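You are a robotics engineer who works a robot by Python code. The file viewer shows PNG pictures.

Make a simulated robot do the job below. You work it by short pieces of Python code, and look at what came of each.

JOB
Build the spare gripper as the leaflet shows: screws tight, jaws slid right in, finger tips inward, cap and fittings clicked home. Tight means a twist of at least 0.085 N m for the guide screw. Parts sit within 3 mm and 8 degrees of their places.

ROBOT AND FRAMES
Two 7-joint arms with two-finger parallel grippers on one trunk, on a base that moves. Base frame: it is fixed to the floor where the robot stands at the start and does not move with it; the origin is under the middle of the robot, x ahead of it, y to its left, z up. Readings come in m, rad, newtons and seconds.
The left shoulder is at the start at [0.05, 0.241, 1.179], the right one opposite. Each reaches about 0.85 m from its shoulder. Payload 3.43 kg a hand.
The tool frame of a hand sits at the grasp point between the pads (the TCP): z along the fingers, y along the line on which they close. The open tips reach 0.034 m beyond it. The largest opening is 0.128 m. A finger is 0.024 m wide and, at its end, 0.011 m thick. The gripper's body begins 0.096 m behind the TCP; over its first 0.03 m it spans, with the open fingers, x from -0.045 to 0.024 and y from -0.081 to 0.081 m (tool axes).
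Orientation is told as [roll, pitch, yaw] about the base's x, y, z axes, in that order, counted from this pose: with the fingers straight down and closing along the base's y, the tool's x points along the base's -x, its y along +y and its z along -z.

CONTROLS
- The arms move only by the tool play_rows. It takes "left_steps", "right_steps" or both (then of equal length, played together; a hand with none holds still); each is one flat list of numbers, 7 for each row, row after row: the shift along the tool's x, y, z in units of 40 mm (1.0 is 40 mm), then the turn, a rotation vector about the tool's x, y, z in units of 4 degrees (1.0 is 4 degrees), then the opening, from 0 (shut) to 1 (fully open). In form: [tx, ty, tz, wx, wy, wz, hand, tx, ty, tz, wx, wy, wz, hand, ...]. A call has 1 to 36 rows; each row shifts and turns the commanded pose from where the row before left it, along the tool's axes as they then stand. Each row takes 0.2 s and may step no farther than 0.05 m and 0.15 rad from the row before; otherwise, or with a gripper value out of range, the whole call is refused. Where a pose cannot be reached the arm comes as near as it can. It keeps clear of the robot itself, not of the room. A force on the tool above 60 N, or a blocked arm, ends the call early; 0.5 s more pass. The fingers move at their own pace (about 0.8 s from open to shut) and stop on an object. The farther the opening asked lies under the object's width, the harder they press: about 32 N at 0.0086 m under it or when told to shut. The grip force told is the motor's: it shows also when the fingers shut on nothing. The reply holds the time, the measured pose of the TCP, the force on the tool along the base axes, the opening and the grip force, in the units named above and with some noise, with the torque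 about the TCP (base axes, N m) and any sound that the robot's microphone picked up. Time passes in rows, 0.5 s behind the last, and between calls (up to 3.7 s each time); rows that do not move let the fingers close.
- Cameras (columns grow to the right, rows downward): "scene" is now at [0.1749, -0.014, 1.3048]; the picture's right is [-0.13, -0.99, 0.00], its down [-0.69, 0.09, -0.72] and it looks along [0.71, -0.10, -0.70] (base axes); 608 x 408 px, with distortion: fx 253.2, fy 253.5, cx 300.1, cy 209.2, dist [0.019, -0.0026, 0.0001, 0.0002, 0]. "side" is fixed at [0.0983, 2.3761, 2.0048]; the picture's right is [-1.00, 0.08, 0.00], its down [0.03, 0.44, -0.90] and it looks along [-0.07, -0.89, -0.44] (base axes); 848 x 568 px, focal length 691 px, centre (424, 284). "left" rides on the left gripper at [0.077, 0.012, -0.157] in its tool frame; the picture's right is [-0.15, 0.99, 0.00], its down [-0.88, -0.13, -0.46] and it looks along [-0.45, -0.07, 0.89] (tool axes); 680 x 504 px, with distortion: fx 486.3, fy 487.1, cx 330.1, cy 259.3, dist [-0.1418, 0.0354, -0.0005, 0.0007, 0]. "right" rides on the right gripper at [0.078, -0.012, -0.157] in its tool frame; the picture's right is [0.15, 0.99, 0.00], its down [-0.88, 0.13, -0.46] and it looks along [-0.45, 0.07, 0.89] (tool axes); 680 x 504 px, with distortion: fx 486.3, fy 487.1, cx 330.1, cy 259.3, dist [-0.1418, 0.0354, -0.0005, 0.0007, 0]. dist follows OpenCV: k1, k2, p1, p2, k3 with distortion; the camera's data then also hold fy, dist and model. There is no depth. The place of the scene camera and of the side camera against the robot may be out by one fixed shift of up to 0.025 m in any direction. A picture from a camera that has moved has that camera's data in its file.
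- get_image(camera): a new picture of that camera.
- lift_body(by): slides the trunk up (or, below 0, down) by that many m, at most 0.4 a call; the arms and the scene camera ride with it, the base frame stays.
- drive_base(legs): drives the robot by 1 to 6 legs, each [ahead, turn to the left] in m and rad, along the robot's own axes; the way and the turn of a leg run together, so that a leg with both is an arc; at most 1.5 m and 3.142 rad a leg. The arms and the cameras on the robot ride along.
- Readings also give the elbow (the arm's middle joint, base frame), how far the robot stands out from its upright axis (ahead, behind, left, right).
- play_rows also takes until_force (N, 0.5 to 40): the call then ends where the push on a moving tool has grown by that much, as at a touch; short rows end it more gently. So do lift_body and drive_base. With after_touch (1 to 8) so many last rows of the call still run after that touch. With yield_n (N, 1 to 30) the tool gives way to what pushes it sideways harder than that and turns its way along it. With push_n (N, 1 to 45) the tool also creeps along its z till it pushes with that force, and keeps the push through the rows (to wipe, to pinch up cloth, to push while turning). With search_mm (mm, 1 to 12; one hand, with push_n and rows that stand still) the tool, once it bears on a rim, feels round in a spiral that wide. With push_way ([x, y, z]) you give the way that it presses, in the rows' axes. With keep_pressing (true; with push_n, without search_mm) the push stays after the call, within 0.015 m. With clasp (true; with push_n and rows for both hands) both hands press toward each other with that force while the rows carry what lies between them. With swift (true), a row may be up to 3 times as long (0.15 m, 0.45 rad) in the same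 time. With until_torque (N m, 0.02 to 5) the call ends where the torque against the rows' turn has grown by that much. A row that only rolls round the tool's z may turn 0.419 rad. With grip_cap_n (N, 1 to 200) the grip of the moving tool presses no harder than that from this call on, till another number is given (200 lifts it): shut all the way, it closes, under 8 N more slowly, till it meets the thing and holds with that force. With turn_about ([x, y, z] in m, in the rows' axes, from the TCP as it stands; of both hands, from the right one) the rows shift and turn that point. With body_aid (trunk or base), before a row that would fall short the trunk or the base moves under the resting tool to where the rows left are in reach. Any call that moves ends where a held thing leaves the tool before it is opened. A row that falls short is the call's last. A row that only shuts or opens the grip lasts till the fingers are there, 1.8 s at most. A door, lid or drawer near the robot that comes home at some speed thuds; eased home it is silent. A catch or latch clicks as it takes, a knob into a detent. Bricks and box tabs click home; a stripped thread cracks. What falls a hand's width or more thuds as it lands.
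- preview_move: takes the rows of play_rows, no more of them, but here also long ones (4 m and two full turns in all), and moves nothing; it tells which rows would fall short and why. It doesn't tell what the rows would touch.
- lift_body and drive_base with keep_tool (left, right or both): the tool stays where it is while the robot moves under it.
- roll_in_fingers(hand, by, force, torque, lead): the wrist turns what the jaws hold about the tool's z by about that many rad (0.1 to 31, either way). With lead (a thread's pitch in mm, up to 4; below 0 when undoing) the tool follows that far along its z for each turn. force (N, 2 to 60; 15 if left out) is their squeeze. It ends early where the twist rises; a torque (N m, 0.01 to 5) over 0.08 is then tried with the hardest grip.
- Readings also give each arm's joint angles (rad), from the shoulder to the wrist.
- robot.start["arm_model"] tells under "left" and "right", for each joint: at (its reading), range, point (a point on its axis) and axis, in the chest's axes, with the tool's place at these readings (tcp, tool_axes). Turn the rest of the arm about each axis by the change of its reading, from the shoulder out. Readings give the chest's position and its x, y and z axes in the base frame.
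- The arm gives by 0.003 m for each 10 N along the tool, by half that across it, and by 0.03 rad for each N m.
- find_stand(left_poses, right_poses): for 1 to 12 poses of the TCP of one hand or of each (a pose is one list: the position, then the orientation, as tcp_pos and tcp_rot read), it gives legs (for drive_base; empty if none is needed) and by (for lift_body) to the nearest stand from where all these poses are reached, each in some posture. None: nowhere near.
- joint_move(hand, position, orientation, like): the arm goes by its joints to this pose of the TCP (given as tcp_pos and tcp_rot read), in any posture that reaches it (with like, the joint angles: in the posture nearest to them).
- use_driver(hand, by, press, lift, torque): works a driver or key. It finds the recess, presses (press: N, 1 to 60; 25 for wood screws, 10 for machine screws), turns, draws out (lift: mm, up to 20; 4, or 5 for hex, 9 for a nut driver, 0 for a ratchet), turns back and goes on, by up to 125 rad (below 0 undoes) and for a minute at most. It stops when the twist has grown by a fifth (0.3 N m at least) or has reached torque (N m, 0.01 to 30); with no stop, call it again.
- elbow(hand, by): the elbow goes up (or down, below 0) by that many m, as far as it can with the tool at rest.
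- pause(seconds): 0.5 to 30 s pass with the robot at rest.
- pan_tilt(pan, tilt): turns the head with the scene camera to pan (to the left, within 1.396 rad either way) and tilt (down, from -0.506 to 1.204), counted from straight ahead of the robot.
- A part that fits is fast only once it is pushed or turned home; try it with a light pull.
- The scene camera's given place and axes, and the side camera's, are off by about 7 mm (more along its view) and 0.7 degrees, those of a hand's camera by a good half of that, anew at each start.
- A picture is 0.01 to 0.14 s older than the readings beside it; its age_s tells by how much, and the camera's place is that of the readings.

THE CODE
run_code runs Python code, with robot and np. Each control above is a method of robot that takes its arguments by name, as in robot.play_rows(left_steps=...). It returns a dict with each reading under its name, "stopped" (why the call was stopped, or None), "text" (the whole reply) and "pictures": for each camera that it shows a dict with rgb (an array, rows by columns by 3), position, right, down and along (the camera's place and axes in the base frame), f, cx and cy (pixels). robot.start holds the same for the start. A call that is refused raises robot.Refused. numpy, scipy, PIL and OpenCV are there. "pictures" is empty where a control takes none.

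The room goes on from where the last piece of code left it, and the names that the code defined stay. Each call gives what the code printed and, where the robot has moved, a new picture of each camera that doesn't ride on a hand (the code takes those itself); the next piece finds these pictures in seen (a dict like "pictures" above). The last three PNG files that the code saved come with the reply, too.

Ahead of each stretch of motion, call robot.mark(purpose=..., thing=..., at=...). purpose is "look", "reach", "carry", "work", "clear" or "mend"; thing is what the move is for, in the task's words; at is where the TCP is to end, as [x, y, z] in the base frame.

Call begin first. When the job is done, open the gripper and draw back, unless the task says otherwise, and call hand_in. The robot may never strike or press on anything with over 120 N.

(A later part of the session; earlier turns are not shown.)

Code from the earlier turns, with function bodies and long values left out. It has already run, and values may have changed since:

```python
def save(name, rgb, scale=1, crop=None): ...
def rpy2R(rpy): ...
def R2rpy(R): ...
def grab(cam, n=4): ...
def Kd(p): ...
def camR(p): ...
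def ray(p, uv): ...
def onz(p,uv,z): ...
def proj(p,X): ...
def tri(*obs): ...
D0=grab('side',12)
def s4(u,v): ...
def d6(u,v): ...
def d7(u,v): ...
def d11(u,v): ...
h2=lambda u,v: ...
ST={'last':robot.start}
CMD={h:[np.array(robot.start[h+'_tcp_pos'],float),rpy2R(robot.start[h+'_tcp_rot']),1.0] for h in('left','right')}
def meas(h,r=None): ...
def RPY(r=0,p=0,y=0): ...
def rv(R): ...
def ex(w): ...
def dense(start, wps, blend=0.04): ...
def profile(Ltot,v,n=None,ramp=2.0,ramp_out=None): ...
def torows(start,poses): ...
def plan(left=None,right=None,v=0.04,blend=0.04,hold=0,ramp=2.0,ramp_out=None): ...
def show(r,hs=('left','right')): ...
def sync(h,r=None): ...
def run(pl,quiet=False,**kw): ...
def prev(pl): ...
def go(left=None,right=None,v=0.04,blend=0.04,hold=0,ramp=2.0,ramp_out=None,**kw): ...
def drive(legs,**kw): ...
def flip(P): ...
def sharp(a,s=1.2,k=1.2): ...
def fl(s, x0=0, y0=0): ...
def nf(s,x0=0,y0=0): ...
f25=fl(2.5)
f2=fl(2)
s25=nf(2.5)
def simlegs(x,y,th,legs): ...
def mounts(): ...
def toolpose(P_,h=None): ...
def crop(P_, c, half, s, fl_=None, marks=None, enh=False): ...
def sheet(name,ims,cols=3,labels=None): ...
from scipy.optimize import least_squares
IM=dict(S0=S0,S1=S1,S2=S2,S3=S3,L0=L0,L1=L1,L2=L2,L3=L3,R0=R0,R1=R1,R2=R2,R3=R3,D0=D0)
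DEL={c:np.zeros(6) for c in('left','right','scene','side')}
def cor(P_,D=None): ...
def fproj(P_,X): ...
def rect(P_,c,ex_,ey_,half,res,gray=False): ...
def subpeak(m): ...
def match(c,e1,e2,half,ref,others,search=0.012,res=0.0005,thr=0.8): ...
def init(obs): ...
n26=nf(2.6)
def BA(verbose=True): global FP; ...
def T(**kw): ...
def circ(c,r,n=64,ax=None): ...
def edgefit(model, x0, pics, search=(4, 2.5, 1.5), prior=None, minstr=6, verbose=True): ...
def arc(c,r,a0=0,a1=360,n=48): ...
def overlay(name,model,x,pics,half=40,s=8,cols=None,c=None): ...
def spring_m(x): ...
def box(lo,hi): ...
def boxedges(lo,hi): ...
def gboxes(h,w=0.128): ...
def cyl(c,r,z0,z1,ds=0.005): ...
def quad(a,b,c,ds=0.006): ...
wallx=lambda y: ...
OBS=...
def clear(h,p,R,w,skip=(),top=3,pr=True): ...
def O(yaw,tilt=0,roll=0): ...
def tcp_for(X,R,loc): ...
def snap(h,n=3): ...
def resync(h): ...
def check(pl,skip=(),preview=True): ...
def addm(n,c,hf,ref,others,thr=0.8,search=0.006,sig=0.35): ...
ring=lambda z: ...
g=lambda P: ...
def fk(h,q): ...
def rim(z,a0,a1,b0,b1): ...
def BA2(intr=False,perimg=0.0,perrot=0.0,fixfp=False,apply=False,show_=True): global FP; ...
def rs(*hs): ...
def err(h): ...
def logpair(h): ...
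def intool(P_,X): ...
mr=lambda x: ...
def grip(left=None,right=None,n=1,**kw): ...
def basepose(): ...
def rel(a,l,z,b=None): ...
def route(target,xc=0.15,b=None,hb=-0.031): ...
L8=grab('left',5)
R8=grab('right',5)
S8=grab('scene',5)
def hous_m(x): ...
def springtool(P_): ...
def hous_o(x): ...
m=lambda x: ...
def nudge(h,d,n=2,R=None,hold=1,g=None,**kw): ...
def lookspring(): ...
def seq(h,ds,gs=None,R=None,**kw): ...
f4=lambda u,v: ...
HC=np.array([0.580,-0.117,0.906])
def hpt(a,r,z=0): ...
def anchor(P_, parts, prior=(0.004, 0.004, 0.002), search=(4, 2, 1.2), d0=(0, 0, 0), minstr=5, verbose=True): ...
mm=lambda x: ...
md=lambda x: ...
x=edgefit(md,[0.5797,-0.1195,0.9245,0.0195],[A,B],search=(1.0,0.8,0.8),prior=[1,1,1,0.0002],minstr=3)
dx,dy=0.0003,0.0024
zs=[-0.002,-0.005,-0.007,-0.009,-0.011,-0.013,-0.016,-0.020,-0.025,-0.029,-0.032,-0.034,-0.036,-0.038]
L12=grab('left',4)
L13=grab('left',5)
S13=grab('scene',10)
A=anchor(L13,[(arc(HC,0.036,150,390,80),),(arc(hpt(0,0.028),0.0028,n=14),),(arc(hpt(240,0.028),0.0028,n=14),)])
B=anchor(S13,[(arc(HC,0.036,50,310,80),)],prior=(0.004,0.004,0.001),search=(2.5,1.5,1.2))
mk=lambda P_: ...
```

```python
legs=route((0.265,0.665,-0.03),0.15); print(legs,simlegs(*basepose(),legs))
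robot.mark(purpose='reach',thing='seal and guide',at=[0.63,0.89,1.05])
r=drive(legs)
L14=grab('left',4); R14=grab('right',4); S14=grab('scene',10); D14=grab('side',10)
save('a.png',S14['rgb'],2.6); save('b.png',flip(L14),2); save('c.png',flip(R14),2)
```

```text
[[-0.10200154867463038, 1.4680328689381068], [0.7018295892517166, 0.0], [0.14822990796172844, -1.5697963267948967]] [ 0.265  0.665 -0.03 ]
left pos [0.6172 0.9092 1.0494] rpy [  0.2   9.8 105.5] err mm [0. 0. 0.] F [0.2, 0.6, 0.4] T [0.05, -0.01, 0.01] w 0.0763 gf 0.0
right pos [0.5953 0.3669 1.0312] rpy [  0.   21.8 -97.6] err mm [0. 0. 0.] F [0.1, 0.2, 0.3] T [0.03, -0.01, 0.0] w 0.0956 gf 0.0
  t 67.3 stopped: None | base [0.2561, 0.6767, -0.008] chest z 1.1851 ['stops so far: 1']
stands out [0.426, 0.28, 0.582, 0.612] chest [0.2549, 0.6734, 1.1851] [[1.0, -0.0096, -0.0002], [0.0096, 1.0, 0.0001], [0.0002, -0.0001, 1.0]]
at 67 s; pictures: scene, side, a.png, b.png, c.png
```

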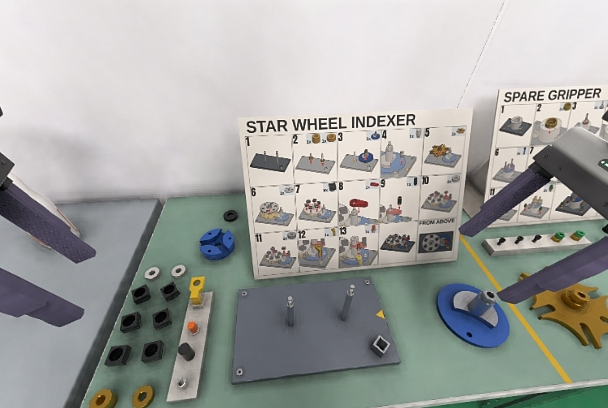

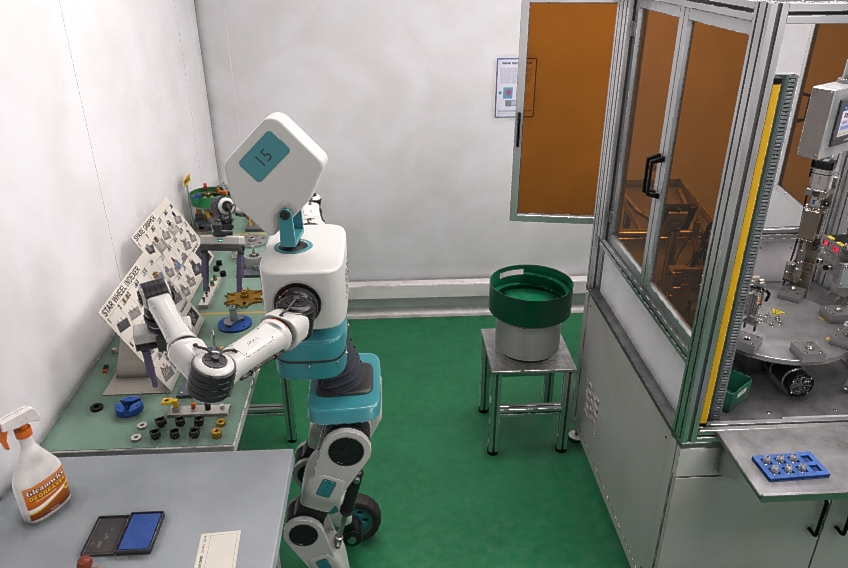

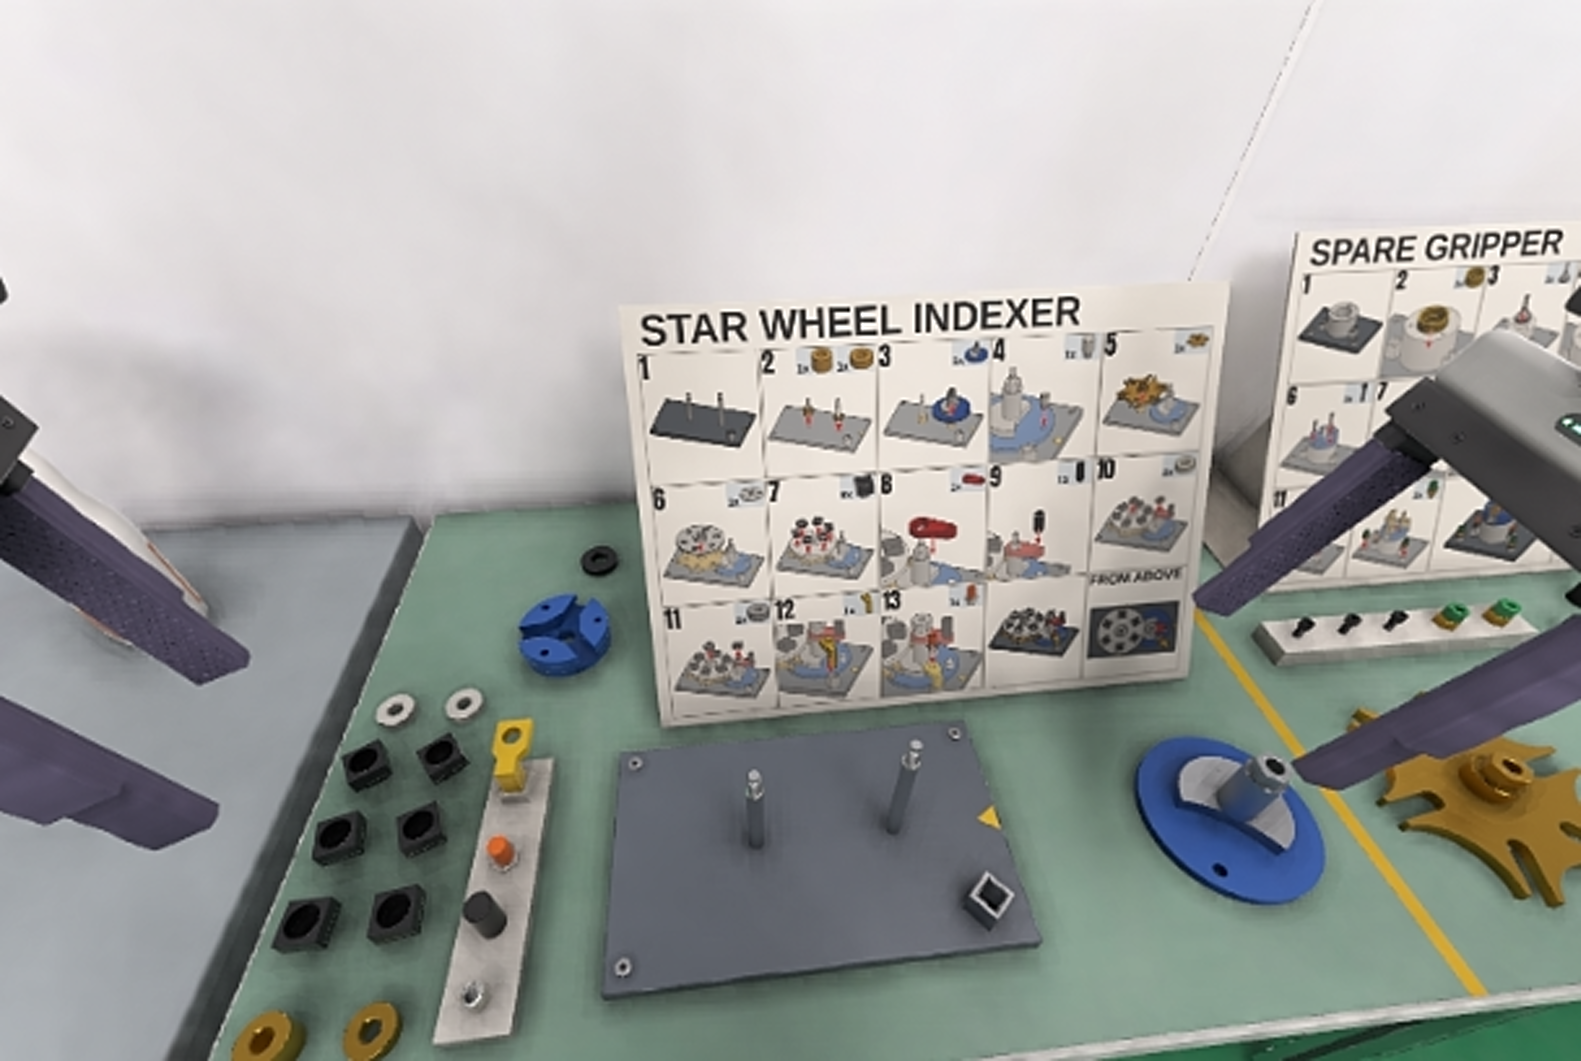

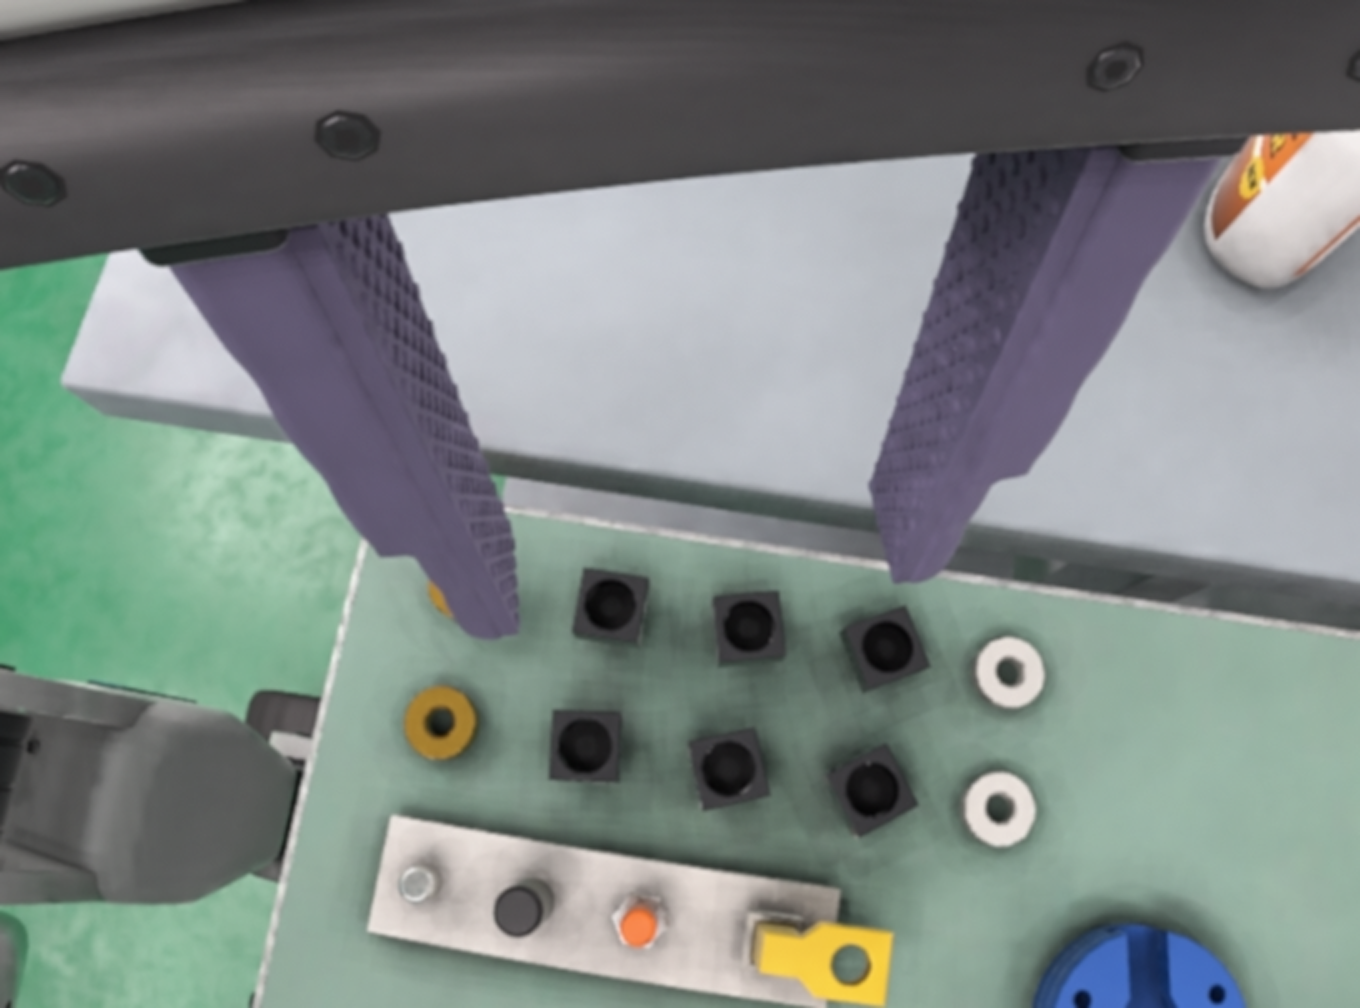

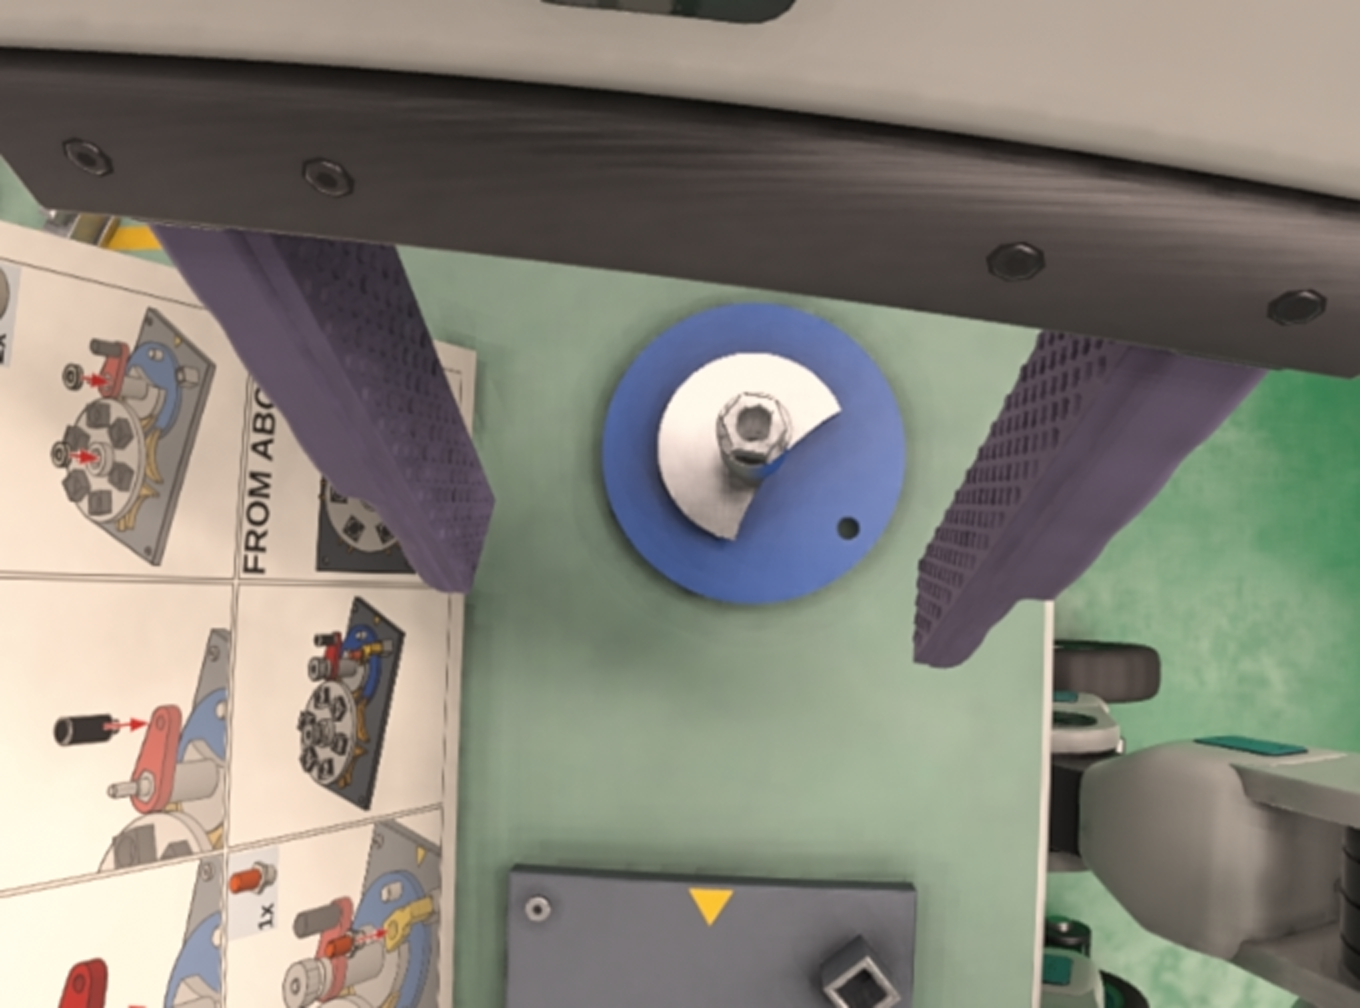

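```python
IM.update(S14=S14,L14=L14,R14=R14,L8=L8,R8=R8,S8=S8,D14=D14,S13=S13)
def Z(k,uv,z): return onz(cor(IM[k]),uv,z)
# side camera from points known through other cameras
pts={}
pts['washer1']=(T(S14=n26(464,703),L14=f2(1000,808)),d7(785,735))
pts['washer2']=(T(S14=n26(395,709),L14=f2(1010,671)),d7(742,819))
pts['brass']=(T(S14=n26(373,1028),L14=f2(440,720)),d7(1337,710))
pts['orange']=(T(S14=n26(499,845),L14=f2(638,927)),d7(1141,580))
pts['yellowhole']=(T(S14=n26(514,735),L14=f2(850,964)),d7(957,562))
pts['platescrew']=(T(S14=n26(955,733),R14=f2(538,909)),d7(1193,201))
pts['bluepin']=(T(S14=n26(1273,766),R14=f2(753,420)),d6(858,850))
pts['housing']=((HC,0),d6(983,540))
pts['knob']=((np.array([0.8352,-0.5831,1.0065]),0),d11(313,312))
pts['starhub']=(T(S14=n26(1513,766),L1=f2(612,622),R1=f2(135,635)),d6(925,752))
for n,(a,uv) in pts.items(): print(n,a)
def fun(d): 
    Q=cor(D0,{'side':d}); return np.r_[np.concatenate([(fproj(Q,a[0])[0]-uv)/0.5 for a,uv in pts.values()]),d/np.r_[[0.02]*3,[0.012]*3]]
so=least_squares(fun,np.zeros(6),loss='soft_l1',x_scale=0.001); DEL['side']=so.x; print(so.x,so.fun.round(1))
print('seal',T(S14=n26(600,558),D0=d7(466,606)))
print('guide holes',T(S14=n26(544,609),D0=d7(617,613),L14=f2(1217,994)),T(S14=n26(545,652),D0=d7(749,600),L14=f2(1082,999)),T(S14=n26(597,619),D0=d7(706,543)))
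print('star TL',T(S14=n26(618,306),D0=d6(45,885)),'TR',T(S14=n26(1231,281),S1=s25(210,280)))
print('star BL',T(S14=n26(663,725),D0=d7(990,502)),'BR',T(S14=n26(1188,677),S1=s25(305,695),L8=f2(1010,338)))
print('bench back left',T(S14=n26(435,515),D0=d7(68,868)),Z('S14',n26(435,515),0.85),Z('S14',n26(630,502),0.85))
for n,uv in dict(cap=d7(594,226),sensorA=d7(531,320),sensorB=d7(523,362),sheet=d7(508,525),propfoot=d7(605,402),propfront=d7(880,398),wall1=d7(330,520),wall2=d7(560,160)).items(): print(n,Z('D0',uv,0.852))
for uv in((1215,205),(1338,205)): print('prop R',Z('L8',f2(*uv),0.852))
print('wall from L2',Z('L2',f25(110,1025),0.85),Z('L2',f25(538,990),0.85),'R2',Z('R2',f25(1225,1018),0.85))
save('a.png',sharp(D0['rgb'],1,0.7),16,(85,300,175,400))
```

```text
washer1 (array([0.7364, 0.8624, 0.8576]), [[-0.2, 0.2], [-0.6, -0.5]])
washer2 (array([0.7369, 0.9119, 0.8589]), [[-0.2, 0.2], [-0.5, -0.5]])
brass (array([0.5328, 0.8673, 0.8583]), [[-0.8, 0.6], [-0.7, -1.2]])
orange (array([0.6139, 0.8101, 0.8785]), [[-0.4, 0.4], [-0.7, -1.0]])
yellowhole (array([0.6815, 0.8085, 0.8916]), [[-0.5, 0.6], [-1.3, -1.4]])
platescrew (array([0.6602, 0.4977, 0.8638]), [[0.1, 0.1], [0.4, -0.2]])
bluepin (array([0.5853, 0.3293, 0.917 ]), [[0.7, 0.5], [1.4, -0.9]])
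housing (array([ 0.58 , -0.117,  0.906]), 0)
knob (array([ 0.8352, -0.5831,  1.0065]), 0)
starhub (array([0.5818, 0.1428, 0.8841]), [[-0.3, -0.4], [-0.1, 0.0], [0.2, -0.7]])
[-0.0047  0.0192  0.0098  0.0025 -0.0027  0.0055] [-0.  -0.7  0.4 -1.3 -0.5  0.3  0.   2.1 -0.2  1.   1.2 -0.5 -0.5  0.1  1.1  0.1 -0.6  0.1 -0.3 -0.3 -0.2  1.   0.5  0.2 -0.2  0.5]
seal (array([0.8841, 0.7696, 0.8569]), [[-0.0, 0.0], [-0.0, -0.0]])
guide holes (array([0.8104, 0.8075, 0.876 ]), [[-0.0, -0.5], [0.3, 0.2], [0.2, -0.2]]) (array([0.7635, 0.8018, 0.8754]), [[-0.4, 0.3], [0.1, 0.1], [-1.0, -1.5]]) (array([0.7916, 0.7627, 0.8764]), [[-0.0, 0.2], [-0.1, -0.1]])
star TL (array([0.8478, 0.7097, 1.1144]), [[-0.0, 0.0], [-0.0, -0.0]]) TR (array([0.8429, 0.2881, 1.1127]), [[0.1, -0.4], [0.1, 0.5]])
star BL (array([0.6994, 0.7116, 0.8544]), [[0.0, 0.3], [-0.2, -0.1]]) BR (array([0.6913, 0.292 , 0.8544]), [[-0.0, -0.1], [0.7, 0.2], [0.0, 1.4]])
bench back left (array([0.9626, 0.9333, 0.8644]), [[0.1, -1.3], [1.1, 0.9]]) [0.9749 0.9412 0.85  ] [0.9717 0.7456 0.85  ]
cap [0.9287 0.478  0.852 ]
sensorA [0.931  0.5541 0.852 ]
sensorB [0.9234 0.5873 0.852 ]
sheet [0.8894 0.7083 0.852 ]
propfoot [0.8789 0.6213 0.852 ]
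propfront [0.7648 0.628  0.852 ]
wall1 [0.9623 0.6987 0.852 ]
wall2 [0.9626 0.4184 0.852 ]
prop R [0.8088 0.37   0.852 ]
prop R [0.8757 0.3725 0.852 ]
wall from L2 [0.9678 0.4332 0.85  ] [0.9615 0.2378 0.85  ] R2 [ 0.9496 -0.2835  0.85  ]
at 67 s; pictures: a.png
```

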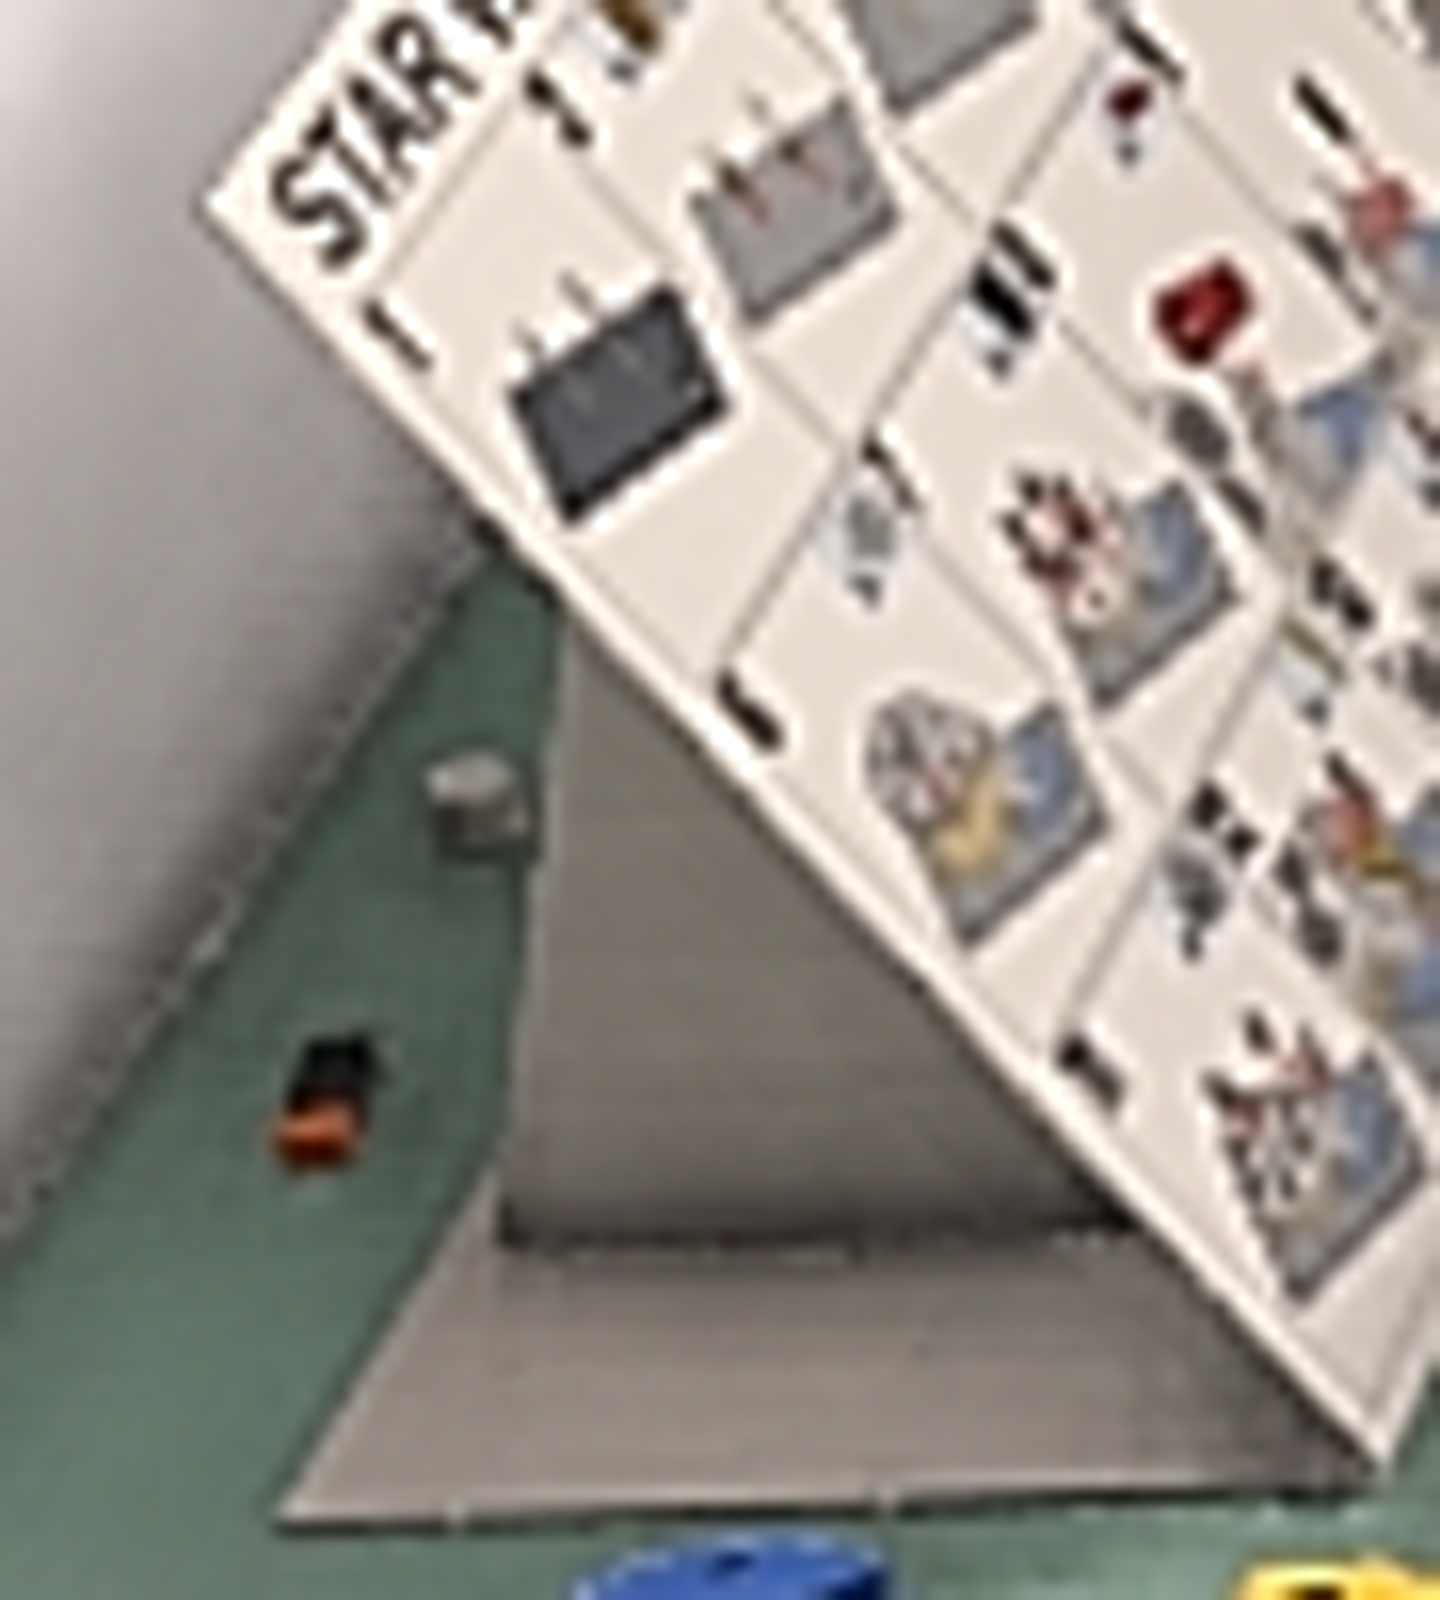

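```python
def ony(P_,uv,y):
    o,v=ray(P_,uv); return o+v*(y-o[1])/v[1]
d16=nf(16,85,300)
print('gusset edge',[ony(cor(D0),d16(*uv),0.623) for uv in((500,1245),(535,900),(568,620))])
print('table corner',T(L14=f2(62,381),D0=(293,450)))
tz=T(L14=f2(62,381),D0=(293,450))[0][2]
print('bottle foot',Z('D0',(46,510),tz),Z('L14',f2(1275,240),tz))
b=Z('D0',(46,510),tz); print('bottle top',[ony(cor(D0),uv,b[1]) for uv in((20,408),(38,412),(0,420))])
wallx=lambda y:0.9615+(y-0.238)*0.022
OBS['wall']=quad((wallx(-1.1),-1.1,0.85),(wallx(1.2),1.2,0.85),(wallx(-1.1),-1.1,1.45),0.01)
OBS['star']=np.r_[quad((0.6913,0.290,0.852),(0.6994,0.7116,0.852),(0.8429,0.288,1.1135),0.005),quad((0.6943,0.290,0.85),(0.7024,0.7116,0.85),(0.8459,0.288,1.1115),0.005)]
def tri3(a,b,c,ds=0.005):
    a,b,c=map(np.array,(a,b,c)); n=int(max(np.linalg.norm(b-a),np.linalg.norm(c-a))/ds)+1
    return np.array([a+(b-a)*i/n+(c-a)*j/n for i in range(n+1) for j in range(n+1-i)])
OBS['gussetL']=tri3((0.70,0.623,0.85),(0.879,0.623,0.85),(0.80,0.623,1.03))
OBS['gussetR']=tri3((0.695,0.372,0.85),(0.876,0.372,0.85),(0.797,0.372,1.03))
OBS['bottle']=cyl(b,0.05,0.85,1.12)
GC=np.array([0.7885,0.7906,0.876]); OBS['guide']=cyl(GC,0.036,0.85,0.876)
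OBS['rackL']=np.r_[cyl((0.68,0.8085),0.02,0.85,0.895),cyl((0.57,0.81),0.012,0.85,0.90)]
OBS['pins']=np.r_[cyl((0.59,0.66),0.008,0.85,0.95),cyl((0.59,0.565),0.008,0.85,0.96)]
SEAL=np.array([0.884,0.7696,0.857])
for yaw in(90,100,110,125):
    for tilt in(0,10,20):
        R=O(yaw,tilt); p=tcp_for(SEAL-[0,0,0.005],R,(0,0,0.033)); print(yaw,tilt,clear('left',p,R,0.05),np.linalg.norm(p-0.236*R[:,2]-[0.307,0.914,1.185]).round(3))
for tilt in(45,55):
    R=O(98,tilt); p=np.array([0.895,0.765,0.96]); print('look',tilt,clear('left',p,R,0.05))
```

```text
gusset edge [array([0.879, 0.623, 0.852]), array([0.8584, 0.623 , 0.9248]), array([0.8414, 0.623 , 0.9823])]
table corner (array([0.3335, 0.983 , 0.8447]), [[-0.3, 0.1], [0.1, -0.1]])
bottle foot [0.8693 1.1445 0.8447] [0.8653 1.1284 0.8447]
bottle top [array([0.8542, 1.1445, 1.1245]), array([0.8211, 1.1445, 1.1122]), array([0.9016, 1.1445, 1.0968])]
90 0 [(10.9, 'star', 2), (21.3, 'guide', 5), (24.7, 'wall', 0)] 0.598
90 10 [(5.1, 'star', 2), (19.9, 'guide', 5), (25.2, 'wall', 0)] 0.589
90 20 [(18.8, 'guide', 5), (25.7, 'wall', 0), (38.7, 'star', 2)] 0.585
100 0 [(13.6, 'star', 3), (21.5, 'guide', 5), (21.8, 'wall', 0)] 0.598
100 10 [(12.9, 'star', 2), (18.6, 'guide', 5), (26.3, 'wall', 0)] 0.581
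100 20 [(15.9, 'guide', 5), (30.7, 'wall', 0), (37.2, 'star', 2)] 0.569
110 0 [(10.6, 'star', 3), (20.9, 'wall', 0), (23.7, 'guide', 5)] 0.598
110 10 [(19.5, 'guide', 5), (21.0, 'star', 2), (29.1, 'wall', 0)] 0.574
110 20 [(15.4, 'guide', 5), (36.0, 'star', 2), (37.2, 'wall', 0)] 0.554
125 0 [(19.0, 'star', 3), (23.1, 'wall', 0), (30.4, 'guide', 5)] 0.598
125 10 [(24.9, 'guide', 5), (31.4, 'star', 0), (36.6, 'wall', 0)] 0.564
125 20 [(19.5, 'guide', 5), (34.5, 'star', 2), (49.9, 'wall', 0)] 0.535
look 45 [(23.1, 'wall', 0), (71.4, 'guide', 4), (83.4, 'star', 5)]
look 55 [(25.7, 'wall', 0), (76.3, 'guide', 4), (77.1, 'bottle', 3)]
at 67 s; pictures: none, as the robot has not moved
```

```python
OBS['gussetL']=tri3((0.70,0.623,0.85),(0.879,0.623,0.85),(0.819,0.623,1.057))
OBS['gussetR']=tri3((0.695,0.372,0.85),(0.875,0.372,0.85),(0.815,0.372,1.057))
def rsm(*hs):
    # command origin from the mean of reading and camera place
    for h in hs or('left','right'):
        q,Q=toolpose(grab(h,1)); p,R=meas(h); CMD[h][0]=(p+q)/2; CMD[h][1]=Q
rsm()
pl=plan(left=[((0.80,0.83,1.03),O(102,35),0.45),((0.895,0.765,0.965),O(98,52),0.42)],blend=0.08,v=0.035,ramp=2.5)
if check(pl):
    robot.mark(purpose='reach',thing='seal',at=[0.88,0.78,0.885])
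    run(pl); L15=grab('left',8); IM['L15']=L15; logpair('left')
    save('a.png',flip(L15),2.4)
```

```text
left 12 rows; min clearance [(24.8, 'wall', 0, 11), (29.9, 'wall', 0, 10), (45.0, 'wall', 0, 9)]
every row is in reach
left pos [0.8954 0.7664 0.9648] rpy [ 0.1 51.9 97.9] err mm [ 0.4  1.4 -0.2] F [0.1, 0.5, 0.7] T [-0.03, 0.0, 0.0] w 0.0535 gf 0.0
  t 70.8 stopped: None | base [0.256, 0.6767, -0.006] chest z 1.1826 ["left joints allow a turn about the tool's z of: [1.745, -4.712]", 'stops so far: 1']
at 71 s; pictures: scene, side, a.png
```

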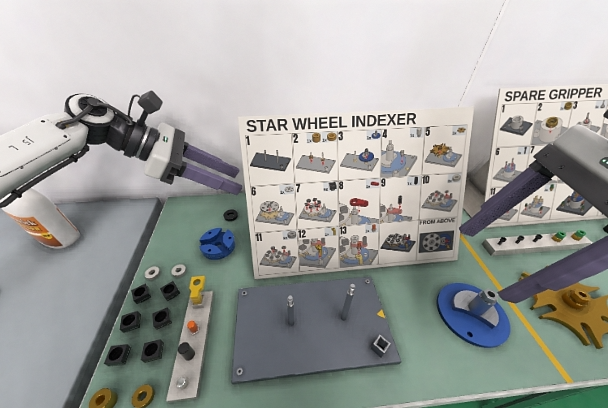

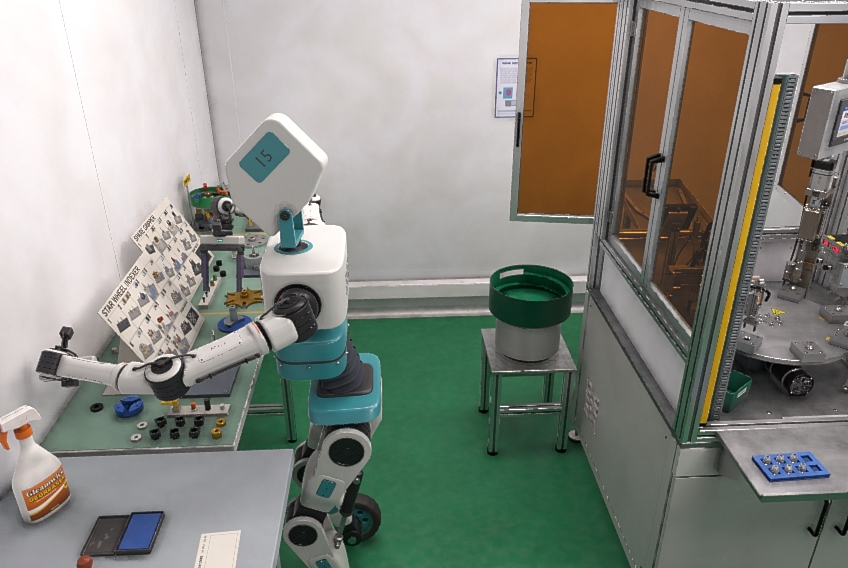

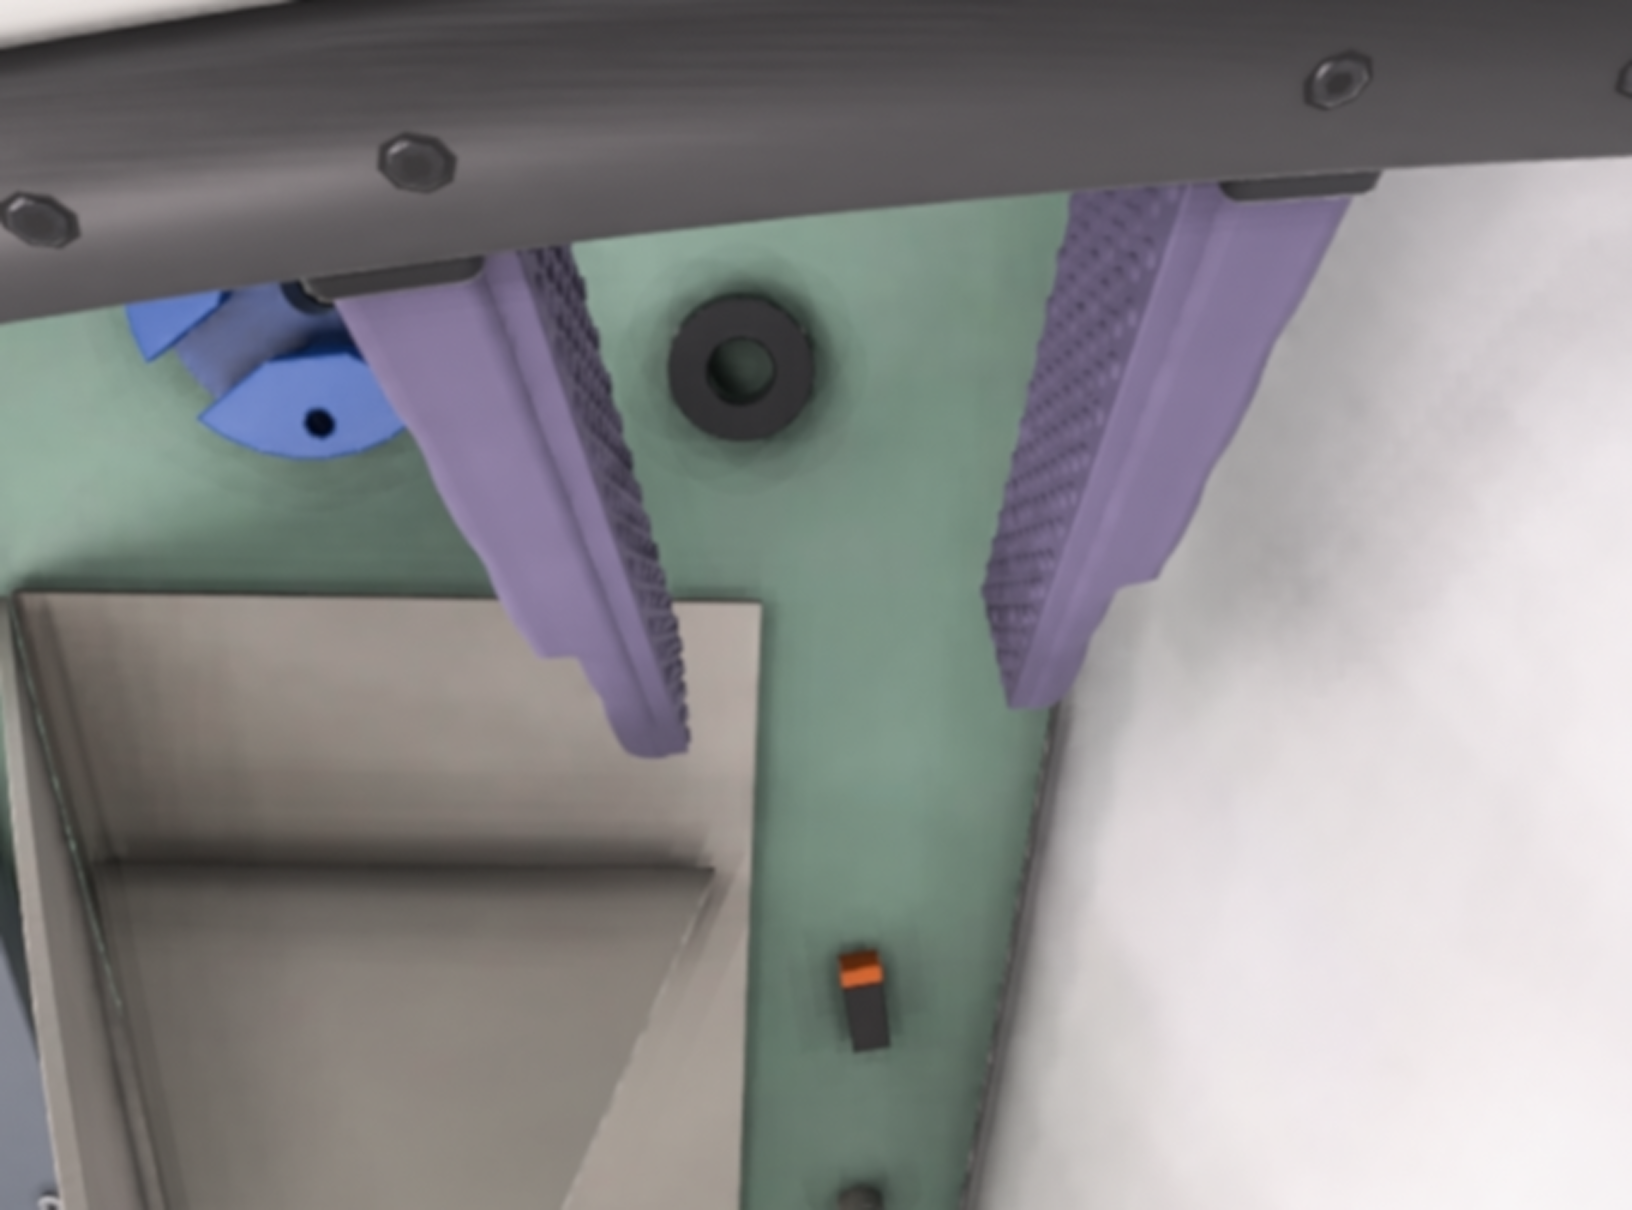

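```python
f24=fl(2.4)
for n,uv,z in[('sheet corner',(762,603),0.853),('sheet far',(741,1205),0.853),('sheet front',(17,591),0.853),('gusset foot',(714,870),0.853),('wall a',(1052,710),0.85),('wall b',(965,1200),0.85),('sens orange top',(860,966),0.86),('sens black end',(872,1049),0.86),('sens L',(840,969),0.86),('sens R',(881,963),0.86),('cap near foot',(860,1184),0.85),('guide hole',(319,423),0.876)]:
    print(n,Z('L15',f24(*uv),z))
print('gusset edge',[ony(cor(L15),f24(*uv),0.625) for uv in((714,870),(640,1040),(565,1200))])
c=Z('L15',f24(741,371),0.857)
ms=lambda z:(lambda x:[(arc((x[0],x[1],z),x[2],190,350),),(arc((x[0],x[1],z),x[3],10,170),)])
xse=edgefit(ms(0.857),[c[0],c[1],0.0185,0.0085],[cor(L15)],search=(2,1.5,1.2),minstr=3)
S15=grab('scene',10); D15=grab('side',10)
p,R=toolpose(L15)
def boxmarks(P_,h,p,R,w): return [fproj(P_,p+e@R.T) for b in gboxes(h,w) for e in boxedges(*b)]
sheet('a.png',[crop(cor(S15),(165,145),(85,65),9,enh=True)[0],crop(cor(S15),(165,145),(85,65),9,marks=boxmarks(cor(S15),'left',p,R,0.0535))[0]][:1],1)
sheet('b.png',[crop(cor(D15),(70,360),40,10,enh=True)[0],crop(cor(D15),(70,360),40,10,marks=boxmarks(cor(D15),'left',p,R,0.0535))[0]],2)
im=L15['rgb'][::-1,::-1].astype(float); save('c.png',np.clip((im-60)*2.2,0,255)[330:504,180:440].astype(np.uint8),6)
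```

```text
sheet corner [0.8903 0.7106 0.853 ]
sheet far [0.8873 0.481  0.853 ]
sheet front [0.7037 0.7142 0.853 ]
gusset foot [0.8784 0.6274 0.853 ]
wall a [0.9715 0.6763 0.85  ]
wall b [0.968  0.4716 0.85  ]
sens orange top [0.9211 0.596  0.86  ]
sens black end [0.9269 0.5616 0.86  ]
sens L [0.9152 0.5951 0.86  ]
sens R [0.9273 0.5968 0.86  ]
cap near foot [0.929  0.4847 0.85  ]
guide hole [0.7933 0.7637 0.876 ]
gusset edge [array([0.8785, 0.625 , 0.8499]), array([0.8597, 0.625 , 0.9144]), array([0.8457, 0.625 , 0.9587])]
fit [0.88407, 0.77121, 0.01784, 0.00814] sd(mm) [0.05 0.13 0.16 0.1 ] n 57 med px 0.07
at 71 s; pictures: a.png, b.png, c.png
```

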